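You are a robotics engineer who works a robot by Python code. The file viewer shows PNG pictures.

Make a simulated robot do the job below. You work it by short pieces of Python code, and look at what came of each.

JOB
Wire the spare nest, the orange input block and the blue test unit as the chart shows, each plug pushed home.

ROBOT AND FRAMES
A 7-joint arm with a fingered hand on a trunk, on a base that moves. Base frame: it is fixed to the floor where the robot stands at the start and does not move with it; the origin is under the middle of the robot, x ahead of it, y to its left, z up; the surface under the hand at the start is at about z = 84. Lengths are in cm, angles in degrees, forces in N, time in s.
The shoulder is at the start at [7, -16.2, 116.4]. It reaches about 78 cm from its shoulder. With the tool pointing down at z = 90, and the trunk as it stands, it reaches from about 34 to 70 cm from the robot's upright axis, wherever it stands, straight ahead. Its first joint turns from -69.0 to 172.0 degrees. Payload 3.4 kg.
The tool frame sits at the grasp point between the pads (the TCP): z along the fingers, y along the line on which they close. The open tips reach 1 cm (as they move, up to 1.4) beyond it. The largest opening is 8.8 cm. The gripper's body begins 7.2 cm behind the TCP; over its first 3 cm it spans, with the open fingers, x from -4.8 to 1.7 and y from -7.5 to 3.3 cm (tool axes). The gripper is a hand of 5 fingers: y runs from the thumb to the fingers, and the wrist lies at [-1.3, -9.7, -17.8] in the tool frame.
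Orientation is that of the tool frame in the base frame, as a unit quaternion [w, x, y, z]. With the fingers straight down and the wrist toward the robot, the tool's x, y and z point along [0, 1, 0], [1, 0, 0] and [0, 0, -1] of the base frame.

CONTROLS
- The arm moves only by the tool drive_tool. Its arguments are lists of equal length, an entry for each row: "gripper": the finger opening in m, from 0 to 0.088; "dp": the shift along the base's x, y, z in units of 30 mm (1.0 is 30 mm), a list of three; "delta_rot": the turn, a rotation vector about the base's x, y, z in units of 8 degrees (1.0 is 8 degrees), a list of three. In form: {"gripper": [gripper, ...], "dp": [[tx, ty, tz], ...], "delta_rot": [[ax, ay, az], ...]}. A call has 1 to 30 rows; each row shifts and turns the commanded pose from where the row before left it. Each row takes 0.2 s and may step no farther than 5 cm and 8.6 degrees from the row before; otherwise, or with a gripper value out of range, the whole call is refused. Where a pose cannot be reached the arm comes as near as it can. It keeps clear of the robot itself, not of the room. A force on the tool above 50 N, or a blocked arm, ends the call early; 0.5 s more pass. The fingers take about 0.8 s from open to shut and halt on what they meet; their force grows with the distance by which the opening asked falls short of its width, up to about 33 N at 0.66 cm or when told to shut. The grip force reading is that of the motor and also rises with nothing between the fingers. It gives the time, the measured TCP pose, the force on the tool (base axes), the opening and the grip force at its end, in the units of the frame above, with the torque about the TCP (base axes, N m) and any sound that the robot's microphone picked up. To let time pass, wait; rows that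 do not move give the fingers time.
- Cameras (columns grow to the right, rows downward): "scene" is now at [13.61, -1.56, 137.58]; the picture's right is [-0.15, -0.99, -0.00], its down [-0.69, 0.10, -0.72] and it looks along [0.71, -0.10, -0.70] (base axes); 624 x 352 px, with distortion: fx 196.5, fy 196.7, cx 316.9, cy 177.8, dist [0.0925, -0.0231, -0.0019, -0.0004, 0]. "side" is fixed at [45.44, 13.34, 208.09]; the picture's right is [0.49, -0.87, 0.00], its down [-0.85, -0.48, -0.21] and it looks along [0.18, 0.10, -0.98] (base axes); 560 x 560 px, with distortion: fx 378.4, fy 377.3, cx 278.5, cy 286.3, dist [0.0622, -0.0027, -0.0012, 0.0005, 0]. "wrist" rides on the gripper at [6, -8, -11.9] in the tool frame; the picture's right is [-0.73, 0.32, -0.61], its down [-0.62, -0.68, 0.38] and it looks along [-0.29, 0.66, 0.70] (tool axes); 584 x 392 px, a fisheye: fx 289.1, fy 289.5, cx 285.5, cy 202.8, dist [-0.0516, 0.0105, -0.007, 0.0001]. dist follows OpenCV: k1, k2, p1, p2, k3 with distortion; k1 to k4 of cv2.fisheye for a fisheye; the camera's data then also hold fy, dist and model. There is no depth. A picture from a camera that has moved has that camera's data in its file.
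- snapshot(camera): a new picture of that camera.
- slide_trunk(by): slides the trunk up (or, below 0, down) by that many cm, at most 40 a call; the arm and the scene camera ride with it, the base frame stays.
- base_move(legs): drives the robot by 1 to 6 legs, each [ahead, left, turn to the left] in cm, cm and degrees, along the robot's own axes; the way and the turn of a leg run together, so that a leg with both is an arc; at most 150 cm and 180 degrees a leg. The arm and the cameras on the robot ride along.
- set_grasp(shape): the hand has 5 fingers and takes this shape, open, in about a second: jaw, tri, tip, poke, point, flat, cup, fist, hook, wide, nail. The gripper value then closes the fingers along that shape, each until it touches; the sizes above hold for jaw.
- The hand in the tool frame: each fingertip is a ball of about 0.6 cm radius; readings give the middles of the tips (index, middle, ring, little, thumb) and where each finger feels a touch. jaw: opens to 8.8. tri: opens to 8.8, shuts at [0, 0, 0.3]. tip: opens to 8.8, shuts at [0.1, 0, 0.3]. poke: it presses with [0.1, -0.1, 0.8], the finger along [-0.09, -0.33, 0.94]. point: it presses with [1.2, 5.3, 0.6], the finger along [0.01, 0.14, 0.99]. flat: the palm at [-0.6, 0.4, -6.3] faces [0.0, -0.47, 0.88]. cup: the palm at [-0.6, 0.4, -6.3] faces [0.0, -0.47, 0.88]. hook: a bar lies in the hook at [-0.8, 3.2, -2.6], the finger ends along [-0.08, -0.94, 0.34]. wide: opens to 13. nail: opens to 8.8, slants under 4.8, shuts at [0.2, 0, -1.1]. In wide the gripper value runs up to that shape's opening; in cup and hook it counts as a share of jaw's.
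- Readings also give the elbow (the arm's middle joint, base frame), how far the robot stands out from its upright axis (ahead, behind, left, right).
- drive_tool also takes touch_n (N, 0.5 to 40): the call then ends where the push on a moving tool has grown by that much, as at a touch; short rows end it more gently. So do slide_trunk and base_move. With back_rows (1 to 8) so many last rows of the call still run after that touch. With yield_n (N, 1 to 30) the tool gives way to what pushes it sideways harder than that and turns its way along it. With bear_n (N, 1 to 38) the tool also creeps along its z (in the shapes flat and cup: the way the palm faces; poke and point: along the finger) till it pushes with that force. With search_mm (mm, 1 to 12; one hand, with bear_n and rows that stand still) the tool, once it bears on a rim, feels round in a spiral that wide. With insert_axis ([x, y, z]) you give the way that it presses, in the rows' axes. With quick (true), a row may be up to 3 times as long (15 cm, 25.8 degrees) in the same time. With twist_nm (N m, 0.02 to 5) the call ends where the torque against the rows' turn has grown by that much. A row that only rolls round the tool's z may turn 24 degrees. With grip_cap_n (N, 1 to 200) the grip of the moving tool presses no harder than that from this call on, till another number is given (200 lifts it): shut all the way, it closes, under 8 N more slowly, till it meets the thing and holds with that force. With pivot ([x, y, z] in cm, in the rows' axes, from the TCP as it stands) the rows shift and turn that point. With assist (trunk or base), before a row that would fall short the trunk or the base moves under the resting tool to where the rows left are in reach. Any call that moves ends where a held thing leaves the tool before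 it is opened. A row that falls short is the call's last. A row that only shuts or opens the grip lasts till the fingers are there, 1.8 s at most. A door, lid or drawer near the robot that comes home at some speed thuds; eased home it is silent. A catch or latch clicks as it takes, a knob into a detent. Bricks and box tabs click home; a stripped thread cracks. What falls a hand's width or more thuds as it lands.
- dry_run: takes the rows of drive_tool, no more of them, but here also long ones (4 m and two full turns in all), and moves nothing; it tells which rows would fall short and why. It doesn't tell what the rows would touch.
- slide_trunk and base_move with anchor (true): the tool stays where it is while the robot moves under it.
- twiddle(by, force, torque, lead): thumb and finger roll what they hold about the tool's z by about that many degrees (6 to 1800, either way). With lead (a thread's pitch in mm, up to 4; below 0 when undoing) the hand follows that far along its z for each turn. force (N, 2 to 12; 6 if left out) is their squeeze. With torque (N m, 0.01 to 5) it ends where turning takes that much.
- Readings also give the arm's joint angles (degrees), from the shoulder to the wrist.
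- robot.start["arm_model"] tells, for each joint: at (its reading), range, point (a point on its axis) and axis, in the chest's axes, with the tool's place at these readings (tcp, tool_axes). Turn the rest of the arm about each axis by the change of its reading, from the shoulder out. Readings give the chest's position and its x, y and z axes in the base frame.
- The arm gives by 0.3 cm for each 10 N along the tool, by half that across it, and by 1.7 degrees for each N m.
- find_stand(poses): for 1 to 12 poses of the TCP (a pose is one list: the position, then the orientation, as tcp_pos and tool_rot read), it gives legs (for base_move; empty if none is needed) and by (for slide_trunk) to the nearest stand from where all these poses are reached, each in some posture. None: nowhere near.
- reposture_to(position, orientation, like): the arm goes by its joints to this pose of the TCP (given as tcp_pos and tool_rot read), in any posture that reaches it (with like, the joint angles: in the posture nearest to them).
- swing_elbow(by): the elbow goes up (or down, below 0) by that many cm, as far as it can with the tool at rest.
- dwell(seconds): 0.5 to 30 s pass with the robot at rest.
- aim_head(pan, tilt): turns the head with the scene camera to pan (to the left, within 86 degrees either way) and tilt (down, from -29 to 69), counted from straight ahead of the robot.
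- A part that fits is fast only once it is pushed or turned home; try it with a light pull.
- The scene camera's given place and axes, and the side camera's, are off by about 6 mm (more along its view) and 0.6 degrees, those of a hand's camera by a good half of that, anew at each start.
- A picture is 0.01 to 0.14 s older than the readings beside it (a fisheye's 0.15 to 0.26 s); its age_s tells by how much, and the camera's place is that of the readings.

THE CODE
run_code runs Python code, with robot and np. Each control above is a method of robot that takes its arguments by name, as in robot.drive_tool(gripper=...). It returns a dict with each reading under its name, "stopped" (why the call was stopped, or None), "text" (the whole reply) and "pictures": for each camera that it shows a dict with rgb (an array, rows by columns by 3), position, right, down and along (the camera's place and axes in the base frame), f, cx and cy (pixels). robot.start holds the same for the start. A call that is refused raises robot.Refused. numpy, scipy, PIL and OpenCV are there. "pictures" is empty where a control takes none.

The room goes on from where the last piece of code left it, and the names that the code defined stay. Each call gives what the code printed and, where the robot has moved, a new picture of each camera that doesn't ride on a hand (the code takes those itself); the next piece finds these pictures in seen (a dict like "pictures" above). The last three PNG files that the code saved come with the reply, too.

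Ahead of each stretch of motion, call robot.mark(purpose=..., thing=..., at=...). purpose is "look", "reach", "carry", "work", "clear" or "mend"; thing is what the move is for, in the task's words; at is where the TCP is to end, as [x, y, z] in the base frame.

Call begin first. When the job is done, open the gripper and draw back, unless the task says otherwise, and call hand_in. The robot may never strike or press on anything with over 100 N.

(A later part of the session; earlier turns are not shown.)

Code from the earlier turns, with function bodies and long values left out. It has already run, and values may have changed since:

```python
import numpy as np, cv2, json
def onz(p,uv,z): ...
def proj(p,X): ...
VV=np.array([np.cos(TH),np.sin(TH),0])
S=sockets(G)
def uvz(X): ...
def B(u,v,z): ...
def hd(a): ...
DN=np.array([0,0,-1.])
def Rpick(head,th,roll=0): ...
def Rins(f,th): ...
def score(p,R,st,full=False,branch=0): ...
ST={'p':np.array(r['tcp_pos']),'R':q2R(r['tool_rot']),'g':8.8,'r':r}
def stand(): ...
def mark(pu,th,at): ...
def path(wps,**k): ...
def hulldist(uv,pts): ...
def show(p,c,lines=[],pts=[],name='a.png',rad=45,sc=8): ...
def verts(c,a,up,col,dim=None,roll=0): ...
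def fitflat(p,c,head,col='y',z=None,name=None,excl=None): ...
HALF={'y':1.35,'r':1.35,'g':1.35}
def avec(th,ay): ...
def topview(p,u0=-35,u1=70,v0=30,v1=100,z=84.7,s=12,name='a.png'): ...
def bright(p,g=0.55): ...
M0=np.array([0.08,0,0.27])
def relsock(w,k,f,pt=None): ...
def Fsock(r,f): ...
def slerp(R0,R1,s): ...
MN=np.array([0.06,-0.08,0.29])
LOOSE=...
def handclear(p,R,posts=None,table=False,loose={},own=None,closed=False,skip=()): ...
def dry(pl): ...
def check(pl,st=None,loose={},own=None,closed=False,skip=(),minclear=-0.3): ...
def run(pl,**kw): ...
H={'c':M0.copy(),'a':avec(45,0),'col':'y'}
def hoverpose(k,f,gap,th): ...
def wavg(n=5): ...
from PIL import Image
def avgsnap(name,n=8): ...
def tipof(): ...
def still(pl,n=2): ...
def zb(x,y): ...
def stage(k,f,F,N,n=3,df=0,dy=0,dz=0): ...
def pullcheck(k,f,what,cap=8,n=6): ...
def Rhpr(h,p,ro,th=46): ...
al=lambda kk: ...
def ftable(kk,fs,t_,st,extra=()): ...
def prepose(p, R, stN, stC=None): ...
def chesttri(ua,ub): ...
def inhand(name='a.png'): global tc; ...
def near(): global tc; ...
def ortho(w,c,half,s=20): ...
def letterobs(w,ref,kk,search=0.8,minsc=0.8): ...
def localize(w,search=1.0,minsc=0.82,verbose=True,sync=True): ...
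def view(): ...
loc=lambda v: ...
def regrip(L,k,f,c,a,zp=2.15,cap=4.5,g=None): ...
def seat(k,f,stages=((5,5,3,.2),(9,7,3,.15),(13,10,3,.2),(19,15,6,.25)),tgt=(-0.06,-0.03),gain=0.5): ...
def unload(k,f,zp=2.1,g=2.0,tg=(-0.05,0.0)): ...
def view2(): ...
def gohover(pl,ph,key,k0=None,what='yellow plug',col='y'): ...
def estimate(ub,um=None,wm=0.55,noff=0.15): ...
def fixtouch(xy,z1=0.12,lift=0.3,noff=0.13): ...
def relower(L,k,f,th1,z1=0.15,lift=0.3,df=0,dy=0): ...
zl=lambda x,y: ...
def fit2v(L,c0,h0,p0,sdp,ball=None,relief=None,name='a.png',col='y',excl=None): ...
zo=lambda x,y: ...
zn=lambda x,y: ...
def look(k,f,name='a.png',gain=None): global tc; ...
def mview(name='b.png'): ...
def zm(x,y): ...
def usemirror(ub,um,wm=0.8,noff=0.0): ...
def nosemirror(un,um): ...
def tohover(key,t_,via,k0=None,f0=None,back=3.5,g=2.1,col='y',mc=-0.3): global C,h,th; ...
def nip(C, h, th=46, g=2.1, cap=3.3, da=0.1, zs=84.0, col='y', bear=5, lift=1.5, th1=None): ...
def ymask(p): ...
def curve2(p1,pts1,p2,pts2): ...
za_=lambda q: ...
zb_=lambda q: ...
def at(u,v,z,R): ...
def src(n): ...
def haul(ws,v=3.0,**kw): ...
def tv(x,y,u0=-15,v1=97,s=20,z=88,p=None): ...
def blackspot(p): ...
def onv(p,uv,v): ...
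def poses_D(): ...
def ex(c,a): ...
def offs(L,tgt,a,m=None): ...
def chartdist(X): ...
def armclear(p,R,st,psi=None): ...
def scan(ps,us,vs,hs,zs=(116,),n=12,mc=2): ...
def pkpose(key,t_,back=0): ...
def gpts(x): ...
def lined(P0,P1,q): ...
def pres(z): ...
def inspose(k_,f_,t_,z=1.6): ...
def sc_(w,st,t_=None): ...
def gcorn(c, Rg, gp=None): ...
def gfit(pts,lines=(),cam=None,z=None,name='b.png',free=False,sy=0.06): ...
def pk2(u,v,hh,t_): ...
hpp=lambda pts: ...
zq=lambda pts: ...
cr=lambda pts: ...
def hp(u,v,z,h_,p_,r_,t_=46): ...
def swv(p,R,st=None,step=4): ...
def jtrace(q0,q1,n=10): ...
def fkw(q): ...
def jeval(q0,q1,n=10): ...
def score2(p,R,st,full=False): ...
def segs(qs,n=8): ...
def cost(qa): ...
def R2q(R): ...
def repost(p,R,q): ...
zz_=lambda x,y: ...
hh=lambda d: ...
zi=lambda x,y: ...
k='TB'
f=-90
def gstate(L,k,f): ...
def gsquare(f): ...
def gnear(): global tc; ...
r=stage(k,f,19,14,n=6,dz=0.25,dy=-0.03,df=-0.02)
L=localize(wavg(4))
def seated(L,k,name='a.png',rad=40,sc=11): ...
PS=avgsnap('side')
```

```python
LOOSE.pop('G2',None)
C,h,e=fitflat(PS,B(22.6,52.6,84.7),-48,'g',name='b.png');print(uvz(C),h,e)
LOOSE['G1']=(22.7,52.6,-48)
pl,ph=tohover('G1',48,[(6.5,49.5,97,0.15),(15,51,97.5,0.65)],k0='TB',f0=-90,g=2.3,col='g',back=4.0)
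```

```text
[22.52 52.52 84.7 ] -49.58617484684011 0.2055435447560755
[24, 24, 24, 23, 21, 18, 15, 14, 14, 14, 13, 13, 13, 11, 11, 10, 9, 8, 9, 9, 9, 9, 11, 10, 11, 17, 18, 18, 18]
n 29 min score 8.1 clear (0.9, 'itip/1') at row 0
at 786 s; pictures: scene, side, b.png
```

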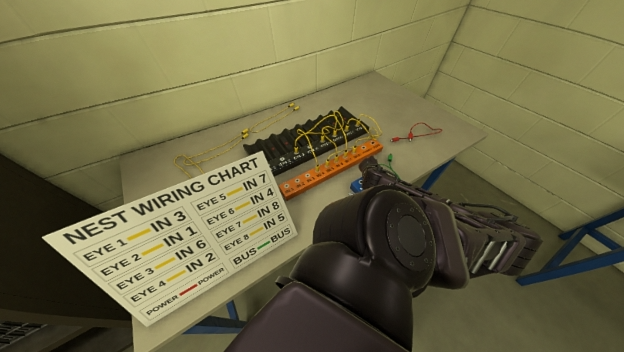

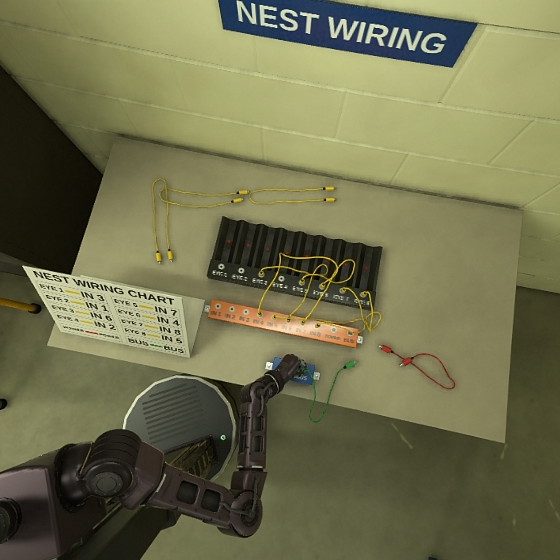

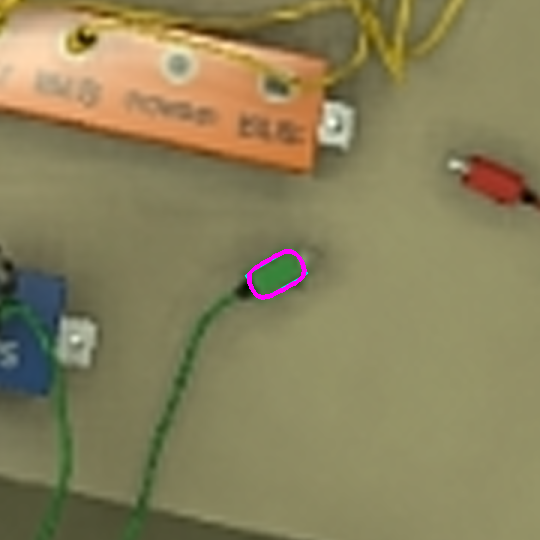

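```python
L,C,h=gohover(pl,ph,'G1',k0='TB',what='green plug',col='g')
Image.fromarray(cv2.resize(L['rgb'],None,fx=2,fy=2,interpolation=cv2.INTER_CUBIC)).save('b.png')
show(bright(L,0.7),C,name='c.png',rad=40,sc=11);
```

```text
t 787.9 uvz [ 5.93 48.52 93.67] err [ 0.03 -0.2   0.66] [ 0.05 -0.3  -0.09] F [-0.1, -0.6, 0.9] open 2.37 0.0 q [-52.  25.  45. 121.  -6. -62.  17.] stop None
   | joints allow a turn about the tool's z of: [360.0, -100.0]
t 792.9 uvz [20.33 50.7  88.19] err [-0.27 -0.22  0.37] [ 0.31  0.04 -0.37] F [-1.1, 0.4, 0.0] open 2.39 0.1 q [  9.  22.  84.  75. -45. -58. 106.] stop None
   | mean force: [-0.14, -0.55, 0.69]
   | joints allow a turn about the tool's z of: [120.0, -360.0]
rings ['IB'] letters 0 shift uvz [-0.01 -0.01 -0.01] rot [-0.  0.  0.] rms px 0.01
[22.36 52.45 84.7 ] -49.555728410779615 0.4382197876932312
at 793 s; pictures: scene, side, a.png, b.png, c.png
```

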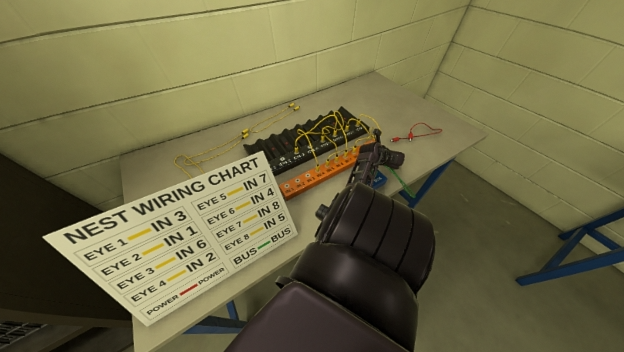

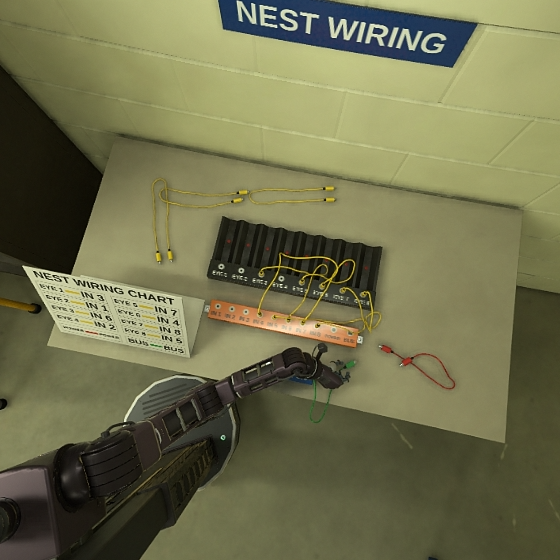

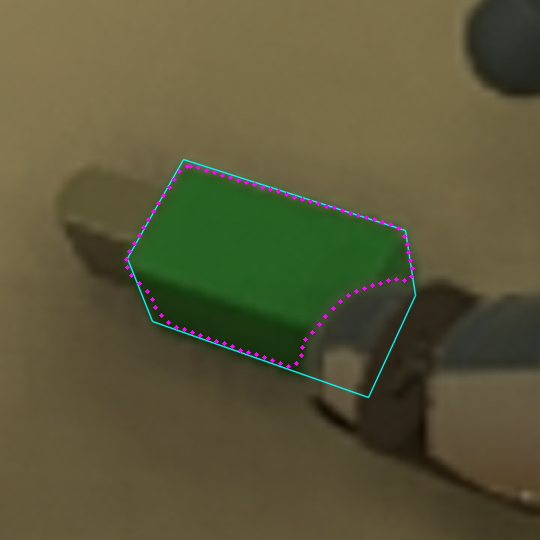

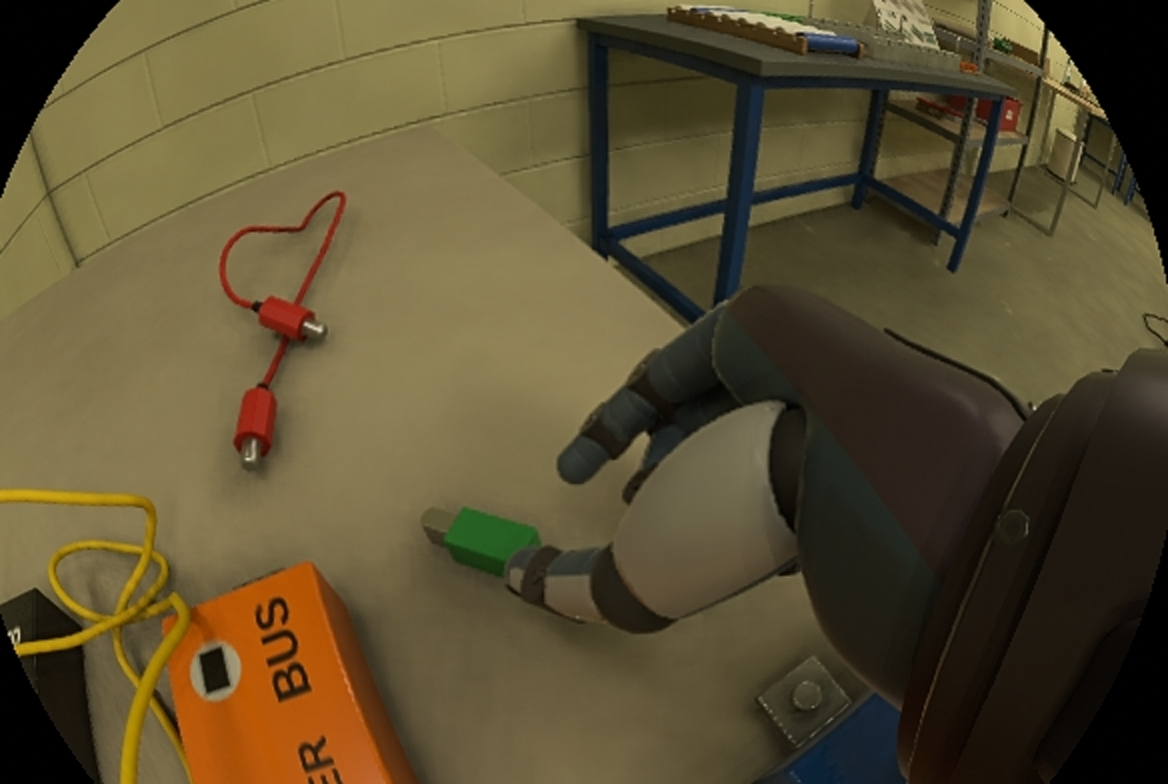

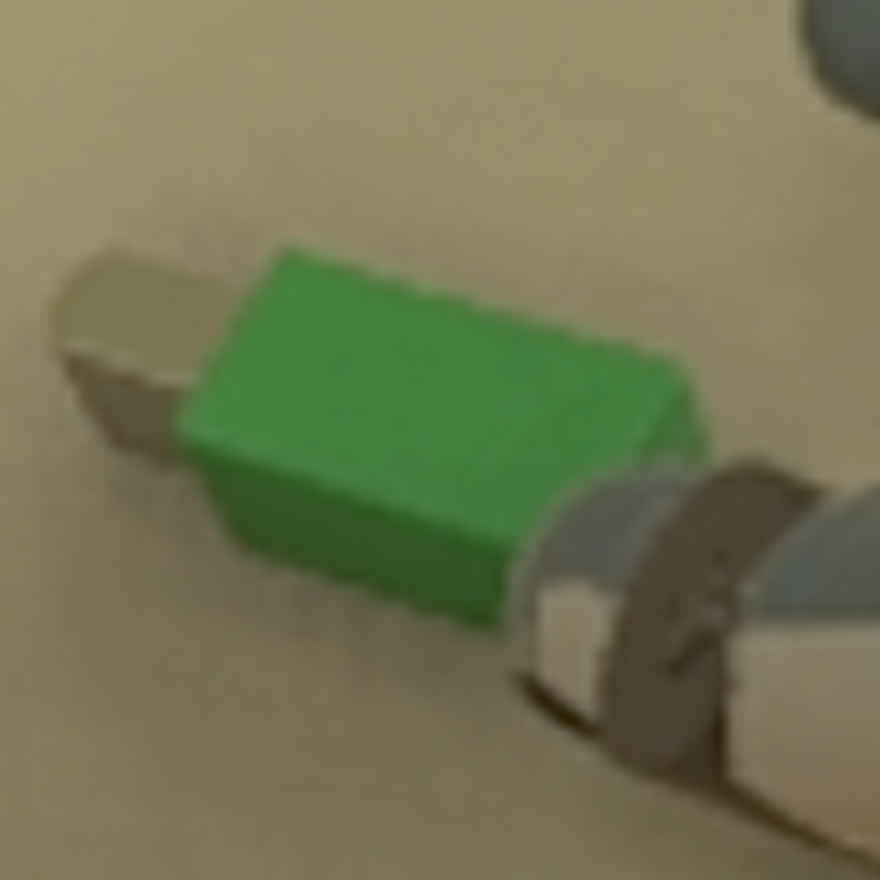

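```python
th=46;k='IB';f=-90
H.update(c=MN.copy(),a=avec(46,0),col='g')
Rp=Rpick(h,th);p0=C+[0,0,1.5]-Rp@M0
ws=[(22,53.3,89.5,-36,8,22),(21.3,55,93.5,-20,24,52),(20.8,57.5,96,-10,48,76),(20.7,59.8,94.5,-7,70,82)]
pc_,Rc2=hoverpose(k,f,0.8,th);pc_=pc_+B(0,-1.6,0)
plc=path([at(u,v_,z,Rhpr(h_,p_,r_,th)) for u,v_,z,h_,p_,r_ in ws]+[(pc_,Rc2,0)],blend=2.0,v=3.2,p0=p0,R0=Rp,g0=0)
print([round(float(score(p,R,stand()))) for p,R,_ in plc]);print([handclear(p,R,table=True,closed=True) for p,R,_ in plc])
ok=dry([(p0,Rp,2)]+plc);print(ok)
if ok:
    mark('reach','green plug',C-Rp@MN)
    o=nip(C,h,th=46,g=2.3,cap=5,da=0.15,col='g');inhand()
```

```text
[16, 17, 16, 16, 16, 17, 18, 18, 19, 21, 23, 24, 25, 25, 25, 25, 25, 25, 25, 25, 25, 25, 25, 25, 25]
[(1.0, 'flange/8'), (1.2, 'flange/8'), (1.5, 'flange/8'), (1.9, 'flange/8'), (2.2, 'flange/8'), (2.3, 'flange/8'), (2.5, 'flange/8'), (2.6, 'flange/8'), (2.8, 'flange/8'), (3.1, 'flange/8'), (3.4, 'flange/8'), (3.7, 'flange/8'), (4.2, 'flange/8'), (4.6, 'flange/8'), (5.2, 'flange/8'), (5.8, 'flange/8'), (5.8, 'cam/8'), (5.7, 'cam/8'), (5.8, 'cam/8'), (5.9, 'cam/8'), (5.5, 'cam/8'), (4.7, 'cam/8'), (3.9, 'cam/8'), (3.2, 'ttip/0'), (2.7, 'itip/0')]
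True
t 794.2 uvz [22.17 52.23 85.13] err [ 0.11 -0.02  0.01] [0.68 0.56 0.17] F [0.4, -0.5, 3.0] open 2.39 0.0 q [ 10.  27.  83.  59. -52. -51. 118.] stop None
   | joints allow a turn about the tool's z of: [120.0, -140.0]
refit [0.02 0.12 0.  ]
off: along -0.01 side -0.11 height 0.96 head 0.0 fit 0.26
t 796.6 uvz [22.06 52.2  84.84] err [ 0.1   0.14 -0.28] [0.29 0.14 0.18] F [-0.3, -0.5, 3.8] open 1.15 5.0 q [ 10.  27.  83.  58. -52. -50. 119.] stop None
   | mean force: [0.57, -0.63, 3.84]
   | touch: [[-0.03, 0.84, 0.4], -, -, -, [-0.08, -0.89, 0.37]]
   | joints allow a turn about the tool's z of: [120.0, -130.0]
   index centre f 0.09 y 1.24 a -0.07 contact-centre f 0.08 y -0.40 a 0.08
   thumb centre f -0.08 y -1.14 a 0.00 contact-centre f 0.27 y 0.25 a -0.05
expected c [ 0.16 -0.08  0.35]
t 798.5 uvz [22.37 52.11 86.39] err [-0.12 -0.19  0.05] [-0.37 -0.11 -0.07] F [0.2, 0.0, -0.2] open 1.04 2.8 q [ 10.  26.  84.  62. -51. -52. 116.] stop None
   | mean force: [-0.4, -0.07, -0.17]
   | touch: [[0.13, 0.79, 0.39], -, -, -, [-0.04, -0.64, 0.28]]
   | joints allow a turn about the tool's z of: [130.0, -150.0]
   index centre f 0.11 y 1.19 a 0.13 contact-centre f -0.06 y -0.40 a -0.01
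   thumb centre f 0.05 y -1.19 a -0.10 contact-centre f 0.04 y 0.55 a 0.02
at 798 s; pictures: scene, side, a.png
```

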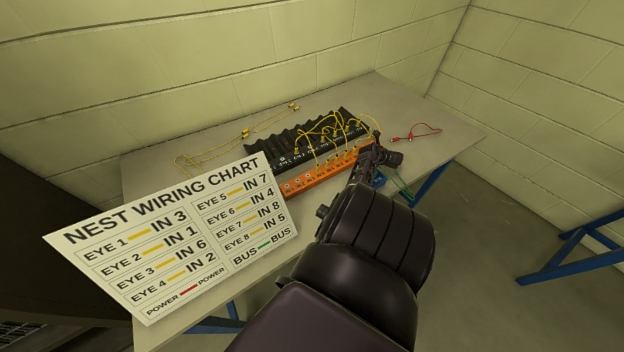

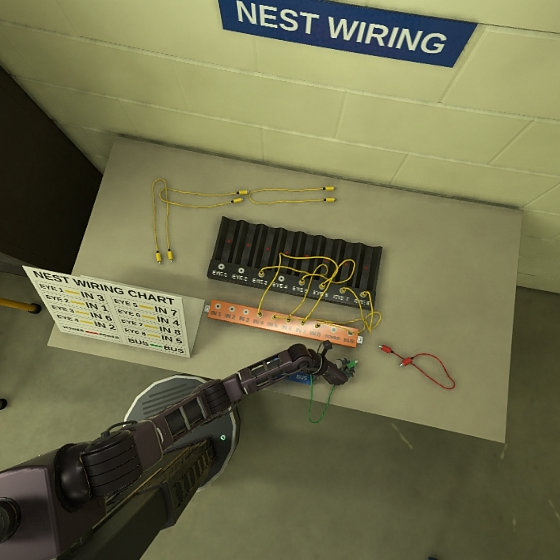

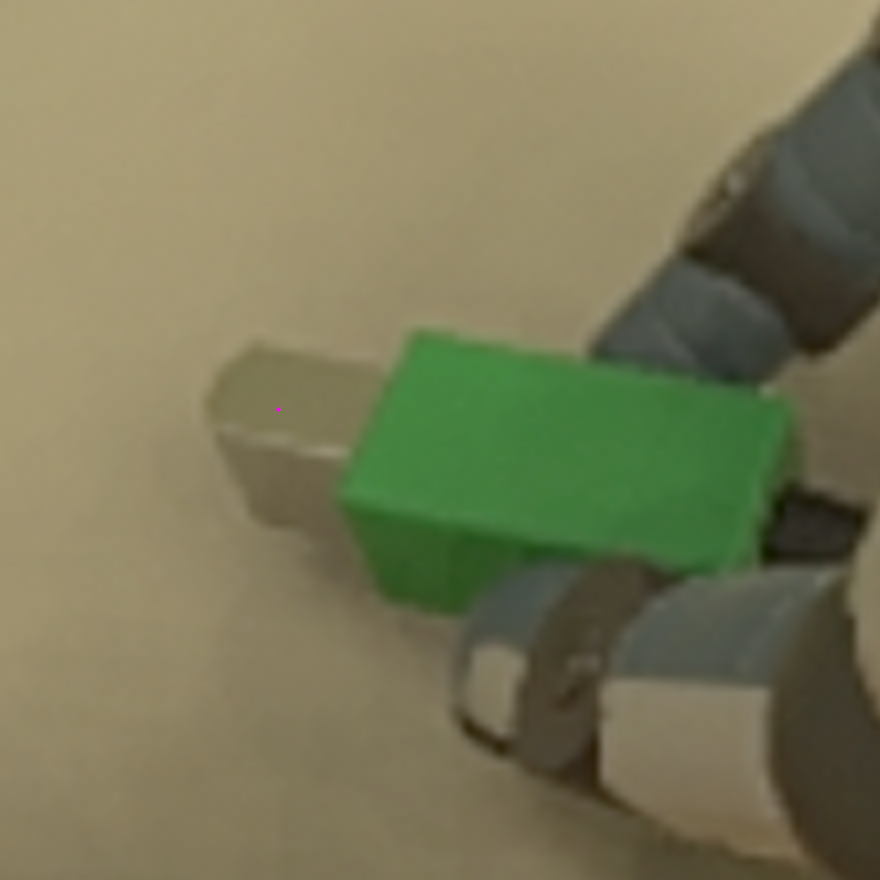

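```python
x=gfit(dict(tfl=(417,328),trl=(785,398),tfr=(340,492),bfr=(390,600),ptr=(213,428),pbr=(260,520),ptl=(255,343)),lines=[('tfr','trr',(600,545))],name=None)
th=45
H['a']=avec(45,0)
pc_,Rc2=hoverpose(k,f,0.9,th);pc_=pc_+B(0,-1.6,0)
plc=still(path([at(u,v_,z,Rhpr(h_,p_,r_,th)) for u,v_,z,h_,p_,r_ in ws]+[(pc_,Rc2,0)],blend=2.0,v=3.2))
check(plc,closed=True)
mark('carry','green plug to BUS on the orange block',pc_)
r=run(plc,grip_cap_n=4)
L=look(k,f)
Image.fromarray(cv2.resize(L['rgb'],None,fx=2,fy=2,interpolation=cv2.INTER_CUBIC)).save('b.png')
```

```text
c [ 0.12 -0.05  0.61] theta 42.7 ay -0.9 roll -2.3 rel pinch a,y,up [ 0.25 -0.05 -0.12] pin [1.16 0.72 1.15] cost 2.6 sd [0.03 0.04 0.07] [0.61 0.69 0.71]
n 27 min score 16.0 clear (1.0, 'flange/8') at row 0
t 804.0 uvz [20.33 60.73 91.03] err [0.14 0.06 0.02] [0.33 0.1  0.18] F [0.8, 0.9, 0.7] open 0.96 3.0 q [-53.  62.  31.  68.  13. -28.  29.] stop None
   | mean force: [-0.11, -0.12, -0.47]
   | touch: [[0.15, 0.74, 0.33], -, -, -, [0.14, -0.72, 0.28]]
   | joints allow a turn about the tool's z of: [100.0, -10.0]
   index centre f 0.11 y 1.19 a 0.13 contact-centre f -0.11 y -0.45 a -0.04
   thumb centre f 0.04 y -1.20 a 0.06 contact-centre f -0.07 y 0.48 a -0.01
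rings ['IP'] letters 0 shift uvz [-0.19  0.03 -0.17] rot [-0.  0.  0.] rms px 0.03
at 804 s; pictures: scene, side, a.png, b.png
```

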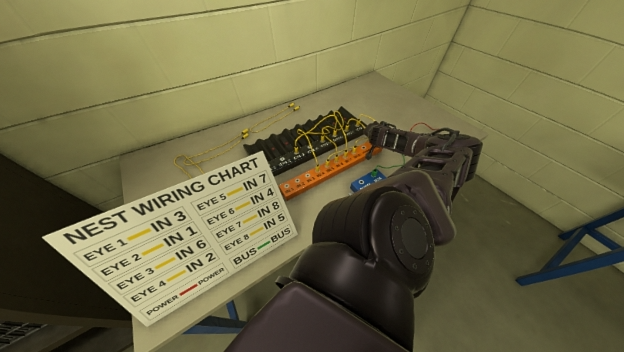

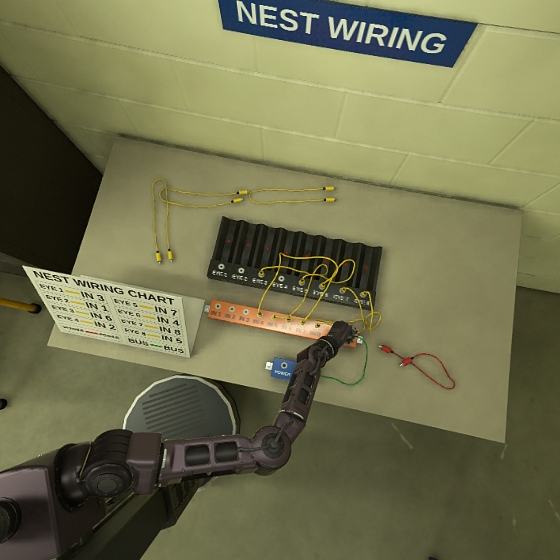

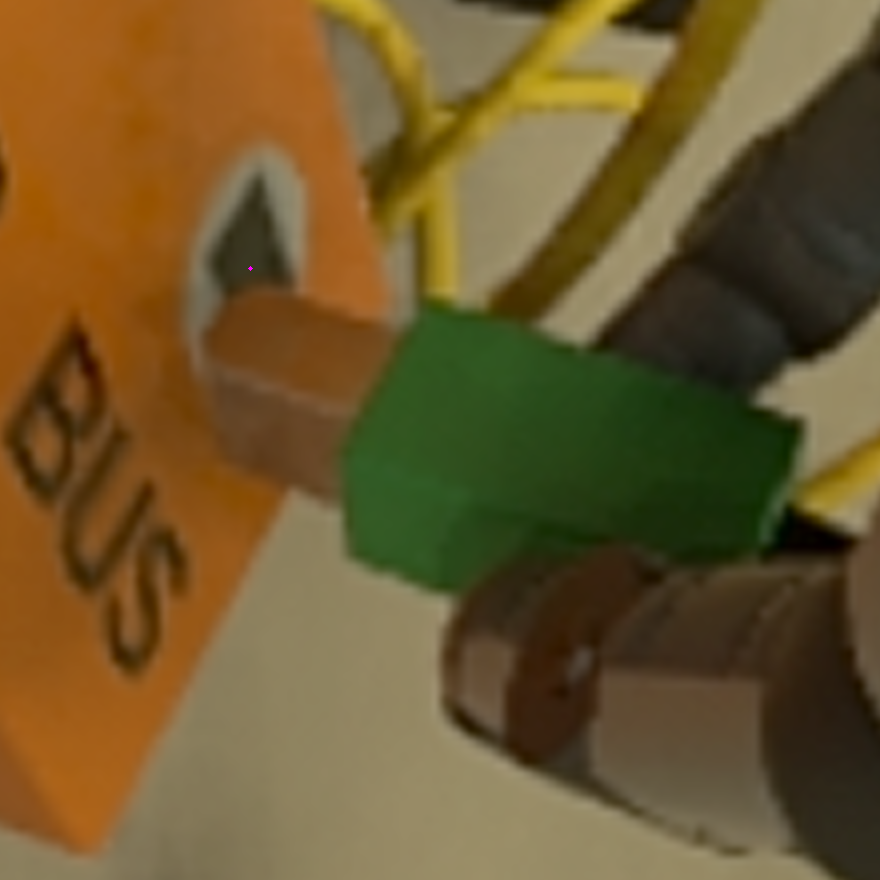

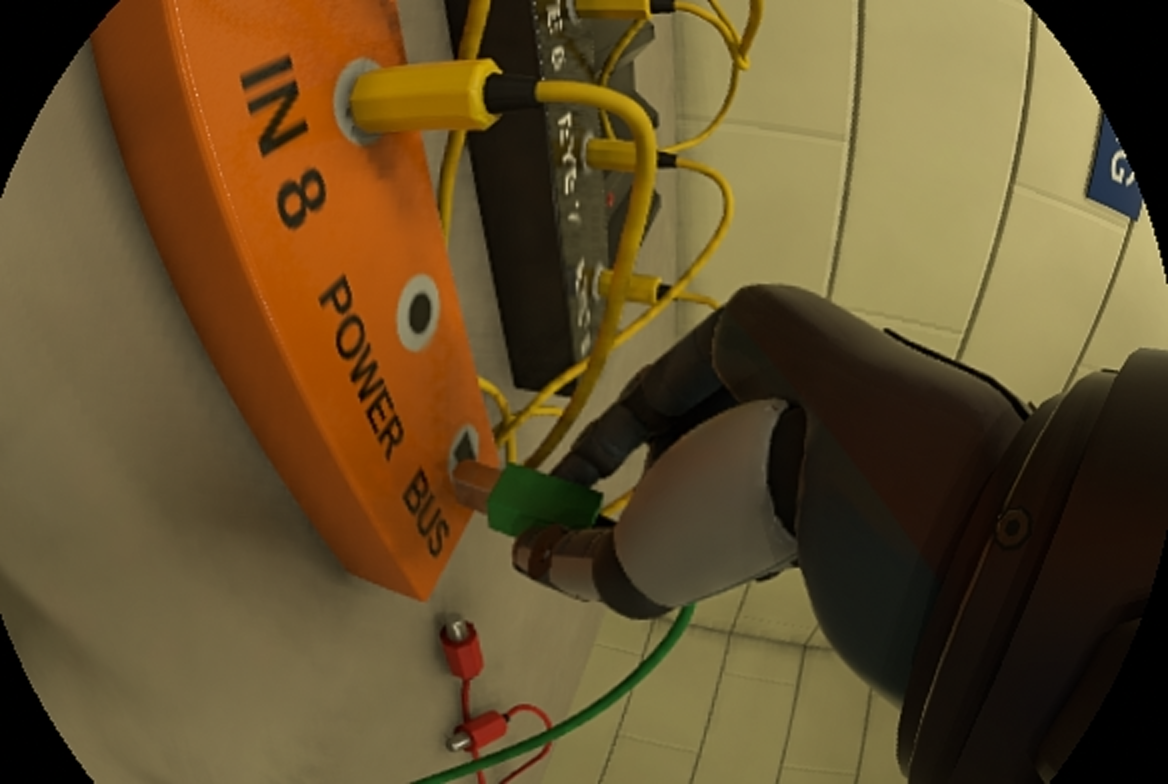

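```python
x=gfit(dict(tfl=(425,297),trl=(803,422),tfr=(342,452),bfr=(352,557),ptr=(207,365),pbr=(222,455),ptl=(262,288)),lines=[('tfr','trr',(470,492)),('bfr','brr',(440,592))])
gstate(L,k,f)
Q=np.array([uvz(onz(L,zb(*q),S[k][2])[0]-S[k]) for q in [(262,168),(207,260)]]);print(Q,Q.mean(0))
```

```text
c [ 0.22 -0.05  0.59] theta 54.8 ay 0.7 roll 0.3 rel pinch a,y,up [ 0.21 -0.05 -0.09] pin [1.16 0.71 1.15] cost 7.1 sd [0.02 0.04 0.06] [0.66 0.77 0.66]
tip [-0.78 -1.46  0.69] lean of pin f -10.1 y 0.7 yaw -0.2 pinch [-0.37 -1.45  3.5 ]
[[-0.59  0.52  0.  ]
 [-0.59 -0.45  0.  ]] [-0.59  0.03  0.  ]
at 804 s; pictures: b.png
```

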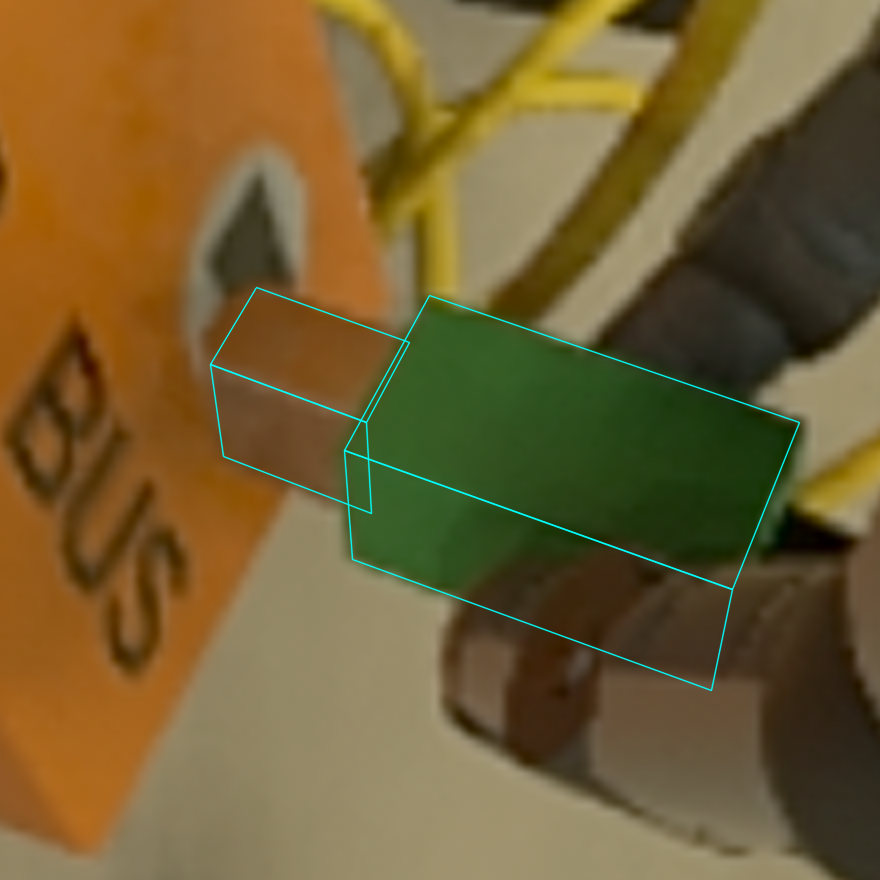

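```python
def gmove(L,k,f,tg,R1):
    R0=ST['R'];b=tipof();d=relsock(L,k,f,b);c0=ST['p']+R0@b;pl=[]
    for i,(df,dy,z,s) in enumerate(tg):
        R=slerp(R0,R1,s);c=c0+hd(f)*(df-d[0])+hd(f+90)*(dy-d[1])+[0,0,z-d[2]];pl.append((c-R@b,R,0))
    return still(pl)
th=55
mark('work','green plug into BUS on the orange block',S[k]+[0,0,1.6])
pl=gmove(L,k,f,[(-0.5,-1.35,0.5,.35),(-0.2,-1.05,0.35,.7),(0,-0.6,0.3,1),(0,-0.2,0.3,1),(0,0.02,0.28,1)],gsquare(f));check(pl,closed=True);r=run(pl,grip_cap_n=4)
L=look(k,f)
```

```text
n 7 min score 25.0 clear (2.5, 'itip/0') at row 2
t 805.8 uvz [20.56 62.13 90.5 ] err [ 0.   -0.24  0.1 ] [ 0.07  0.16 -0.36] F [-0.7, -0.3, -0.3] open 0.96 3.3 q [-40.  60.  23.  64.  -3. -34.  32.] stop None
   | mean force: [0.19, 0.19, -0.11]
   | touch: [[0.17, 0.76, 0.34], -, -, -, [0.08, -0.72, 0.23]]
   | joints allow a turn about the tool's z of: [80.0, -30.0]
   index centre f 0.13 y 1.19 a 0.11 contact-centre f -0.12 y -0.43 a -0.00
   thumb centre f 0.05 y -1.20 a 0.06 contact-centre f -0.08 y 0.48 a -0.08
rings ['IP'] letters 4 shift uvz [-0.24  0.03 -0.24] rot [-0.07  0.02  0.02] rms px 0.09
at 809 s; pictures: scene, side, a.png
```

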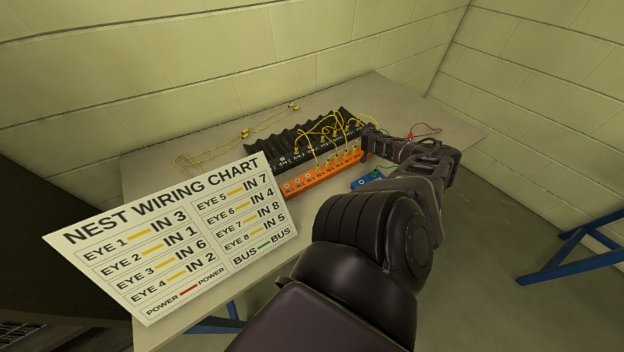

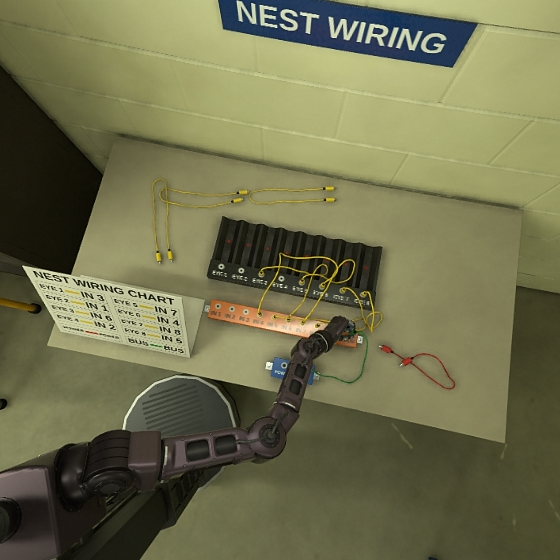

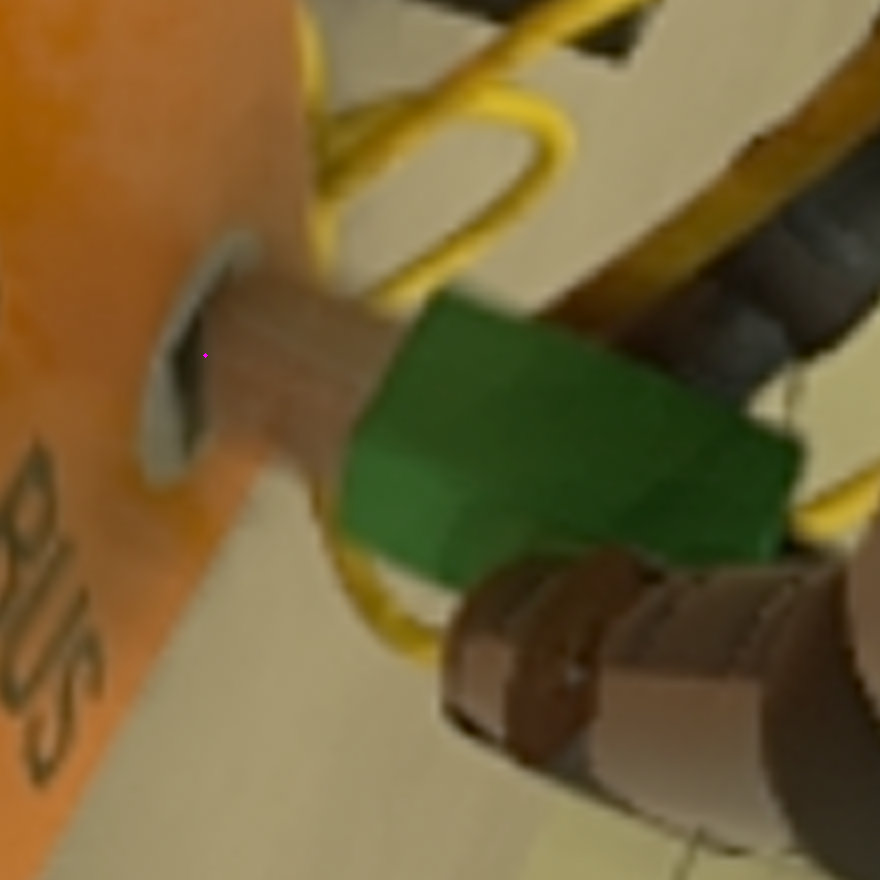

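```python
x=gfit(dict(tfl=(438,284),trl=(805,443),tfr=(345,440),bfr=(335,535),ptl=(258,262),pbr=(207,437)),lines=[('tfr','trr',(450,487)),('bfr','brr',(450,588))])
gstate(L,k,f)
```

```text
c [ 0.27 -0.08  0.58] theta 61.1 ay 1.4 roll -0.6 rel pinch a,y,up [ 0.24 -0.08 -0.08] pin [1.16 0.72 1.15] cost 12.7 sd [0.02 0.04 0.06] [0.7  0.81 0.68]
tip [-0.31 -0.04  0.13] lean of pin f -6.4 y 0.6 yaw 0.4 pinch [-0.08  0.02  2.99]
at 809 s; pictures: b.png
```

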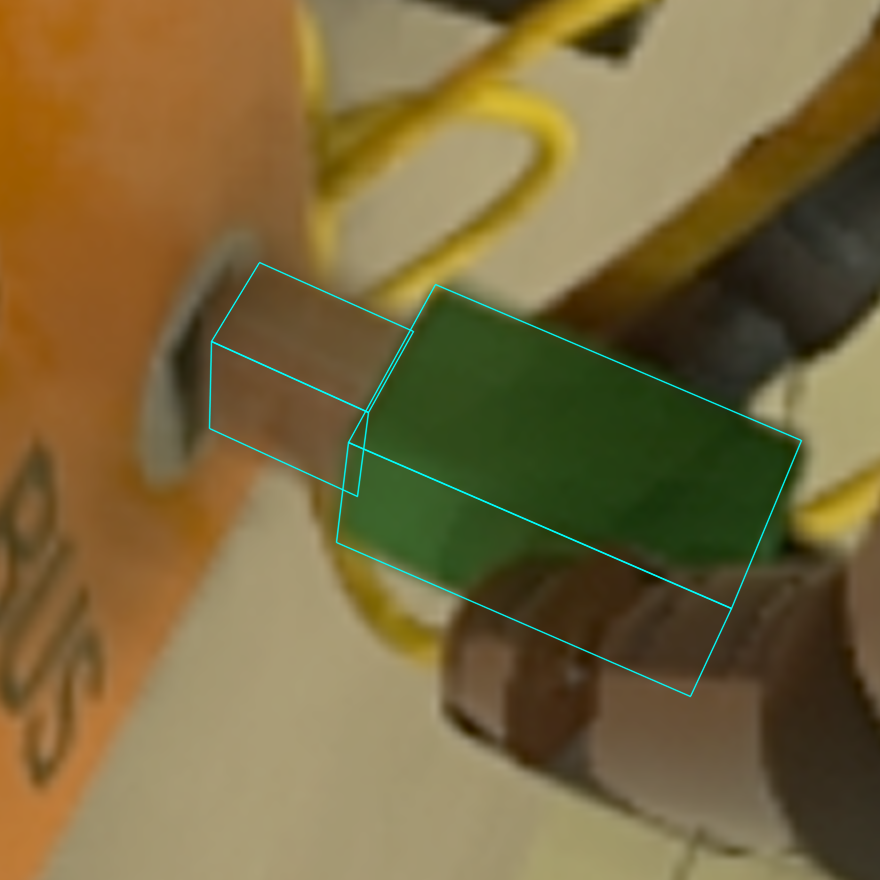

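```python
th=55
pl=gmove(L,k,f,[(-0.02,0.02,0.17,0)],ST['R']);r=run(pl,grip_cap_n=4);L=gnear()
```

```text
t 813.0 uvz [21.12 62.08 90.59] err [ 0.02 -0.48  0.29] [ 0.08  0.03 -0.06] F [-0.2, -0.1, -0.2] open 0.95 2.6 q [-40.  61.  23.  63.  -3. -33.  32.] stop None
   | mean force: [0.03, -0.03, 0.09]
   | touch: [[0.06, 0.74, 0.34], -, -, -, [0.08, -0.69, 0.29]]
   | joints allow a turn about the tool's z of: [80.0, -30.0]
rings ['IP'] letters 4 shift uvz [-0.29  0.02 -0.25] rot [-0.02  0.01  0.  ] rms px 0.07
tip [ 0.08 -0.05  0.23] lean of pin f -6.4 y 0.5 yaw 0.4 pinch [0.32 0.01 3.09]
at 813 s; pictures: scene, side, a.png, b.png
```

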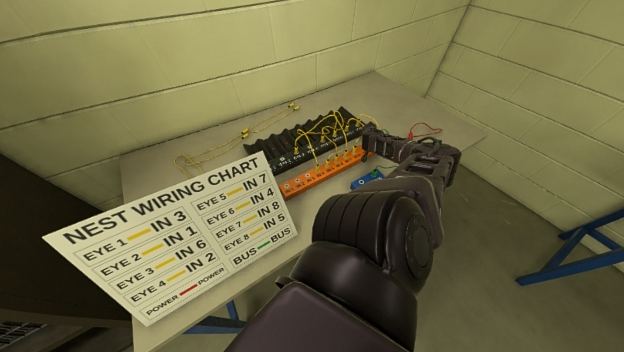

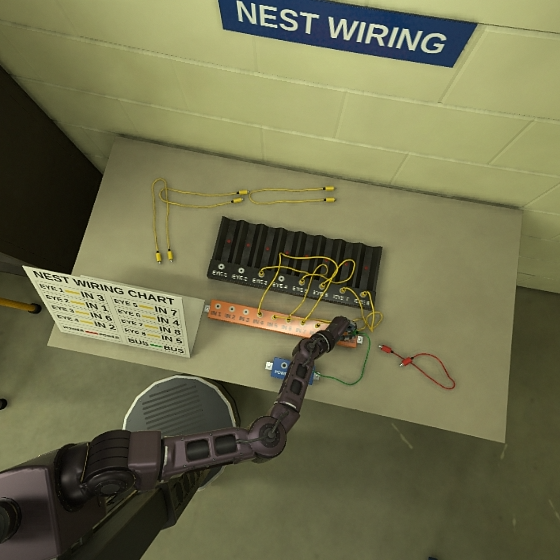

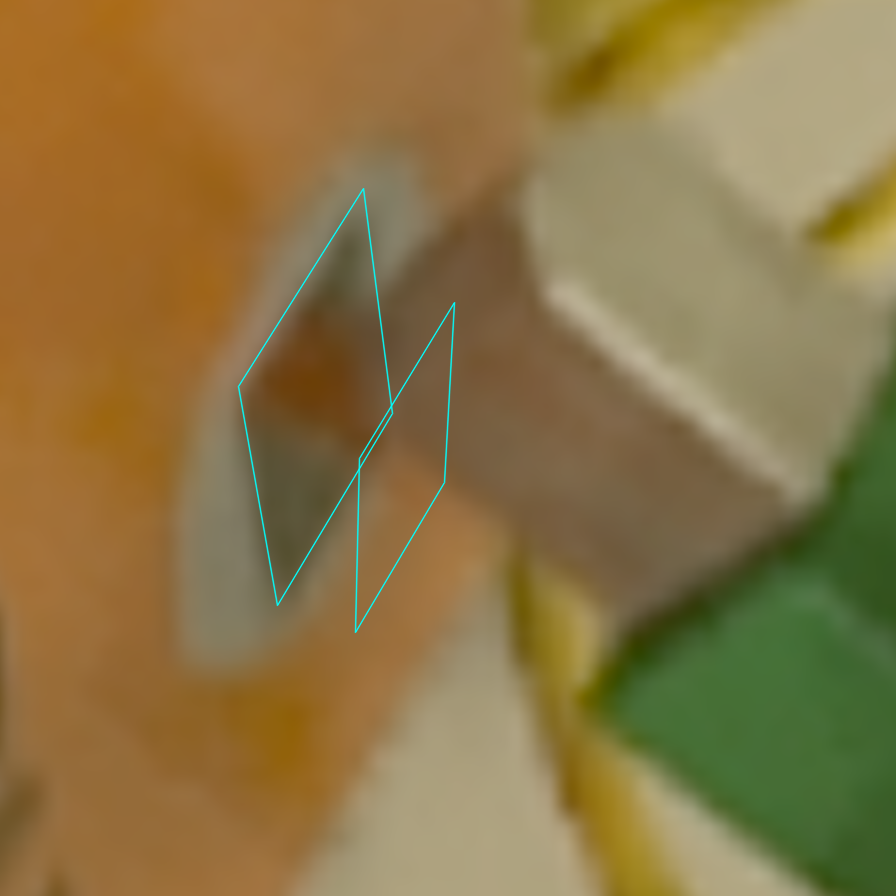

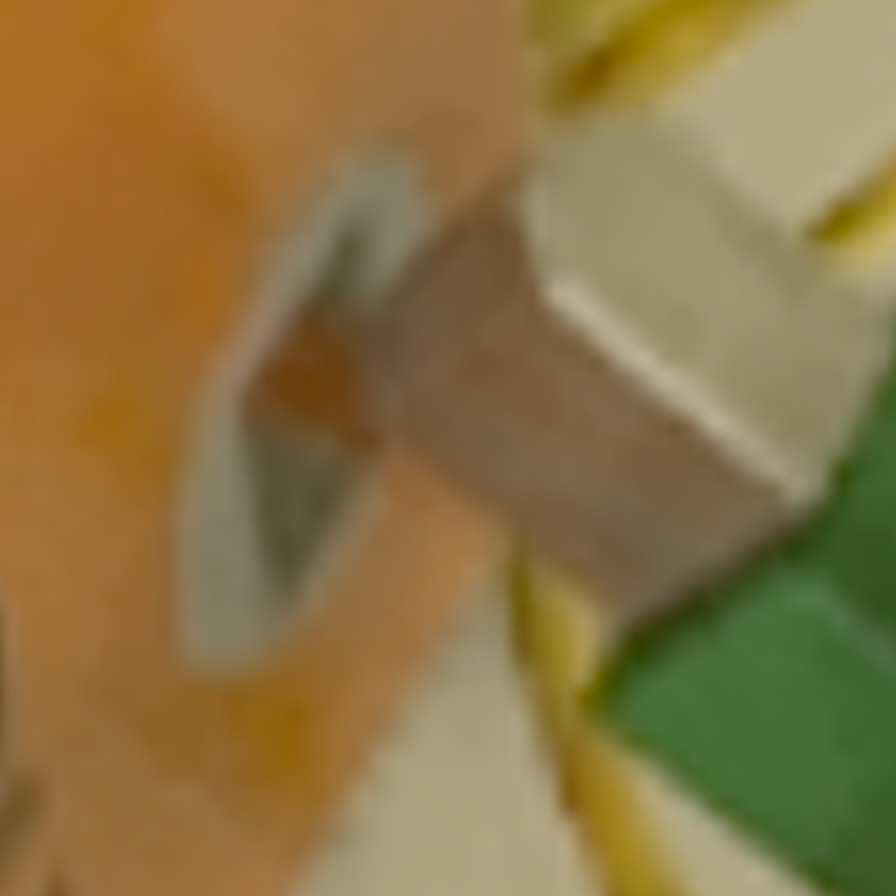

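```python
L=look(k,f)
Image.fromarray(cv2.resize(L['rgb'],None,fx=2,fy=2,interpolation=cv2.INTER_CUBIC)).save('b.png')
PS=avgsnap('side',3);topview(PS,u0=0,u1=40,v0=35,v1=75,z=87,s=22,name='c.png');
```

```text
index centre f 0.13 y 1.19 a 0.11 contact-centre f -0.06 y -0.45 a -0.09
   thumb centre f 0.05 y -1.20 a 0.06 contact-centre f -0.03 y 0.51 a -0.05
rings ['IP'] letters 4 shift uvz [-0.29  0.03 -0.25] rot [-0.02  0.01  0.  ] rms px 0.07
at 813 s; pictures: a.png, b.png, c.png
```

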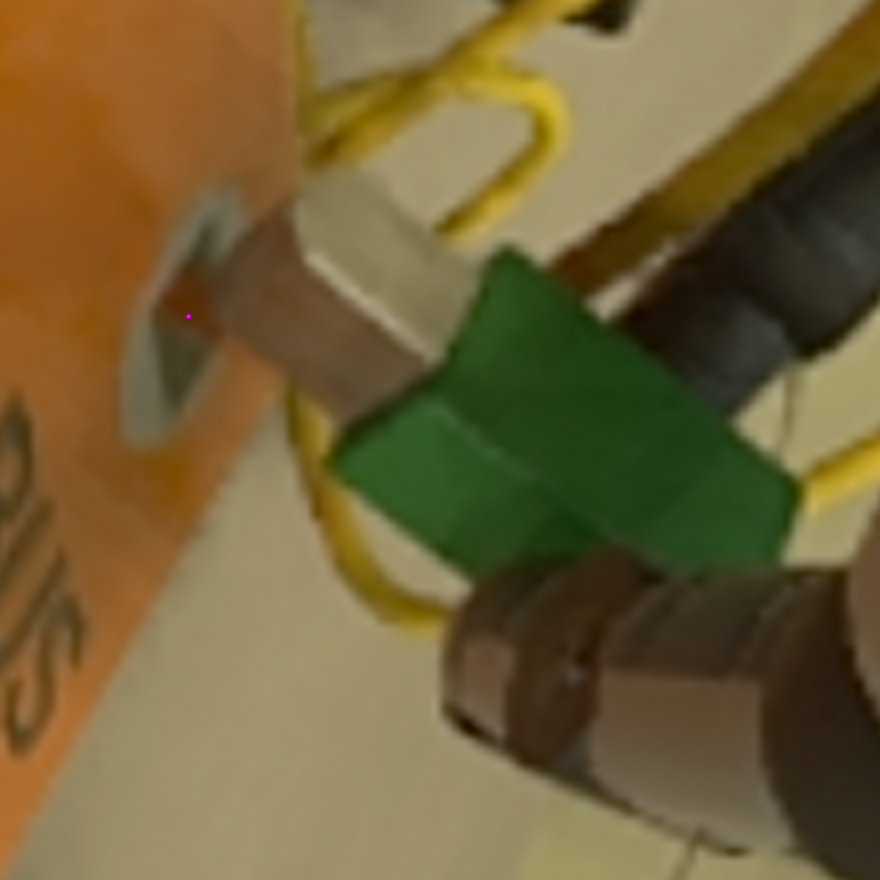

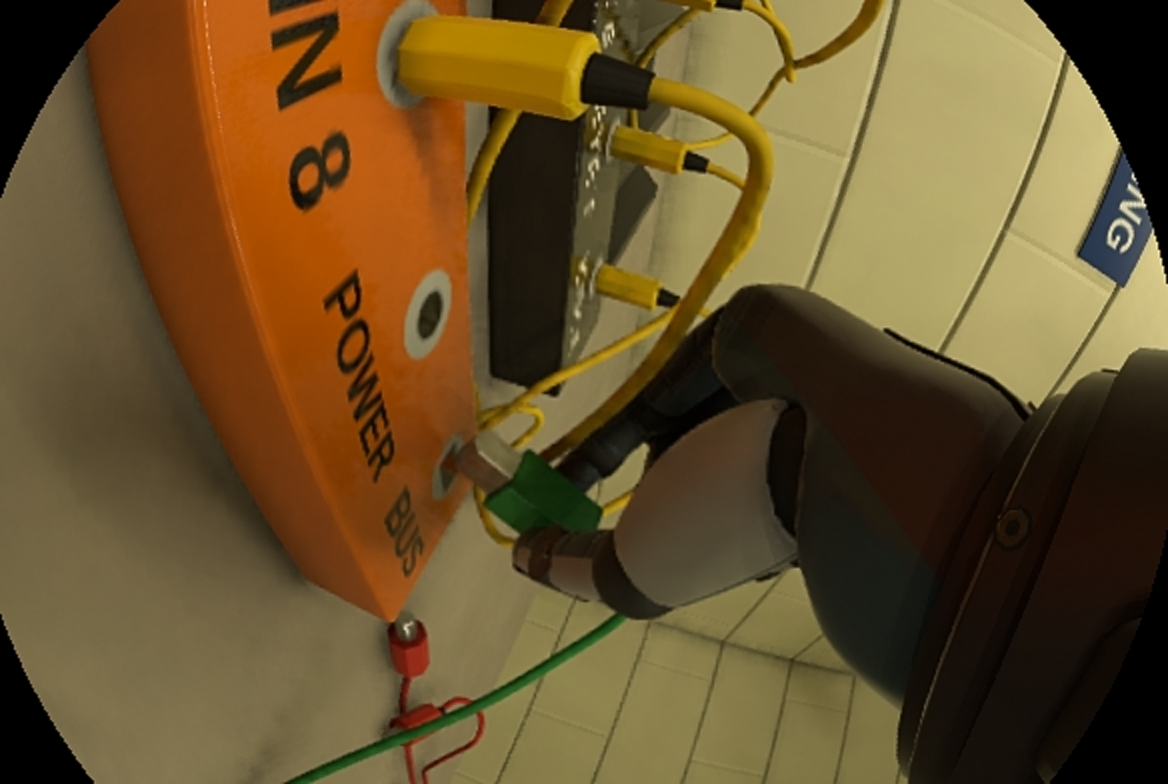

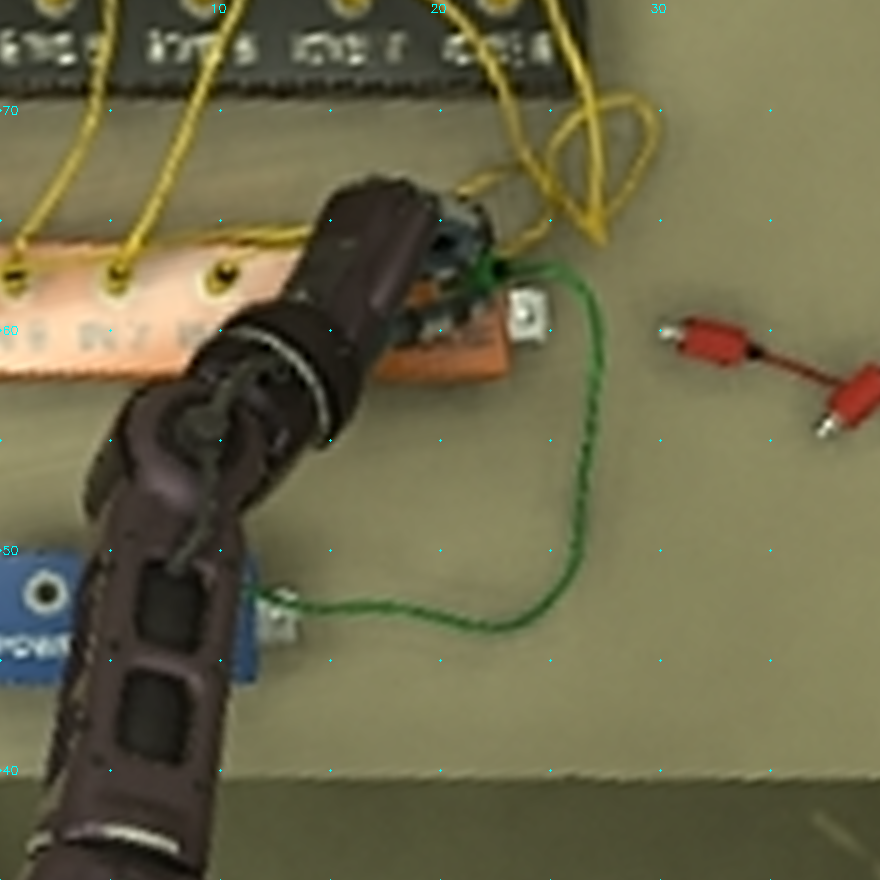

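```python
H['a']=avec(85,0)
x=gfit(dict(tfl=(503,243),trl=(800,485),tfr=(442,393),bfr=(328,462),ptr=(305,255)),lines=[('tfr','trr',(540,487)),('bfr','brr',(470,582)),('ptr','qtr',(435,362)),('pbr','qbr',(330,415)),('ptl','qtl',(440,232))])
gstate(L,k,f)
for t_ in (55,60,65,70):
    R=Rins(f,t_)
    for z_ in (2.3,1.3):
        p=S[k]+[0,0,z_]+hd(f)*0.3-R@MN;print(t_,z_,handclear(p,R,table=True,closed=True),round(score(p,R,stand())))
```

```text
c [0.34 0.   0.53] theta 89.8 ay 1.7 roll 4.1 rel pinch a,y,up [ 0.24  0.01 -0.13] pin [1.16 0.73 1.16] cost 32.1 sd [0.03 0.04 0.06] [0.69 0.72 0.55]
tip [-1.22  0.06  0.66] lean of pin f -32.9 y 0.9 yaw -4.3 pinch [0.32 0.01 3.09]
55 2.3 (1.6, 'itip/0') 25
55 1.3 (0.6, 'itip/0') 25
60 2.3 (1.6, 'itip/0') 25
60 1.3 (0.6, 'itip/0') 25
65 2.3 (1.6, 'cam/1') 25
65 1.3 (0.6, 'itip/0') 25
70 2.3 (1.1, 'palm/13') 25
70 1.3 (0.4, 'palm/13') 25
at 813 s; pictures: b.png
```

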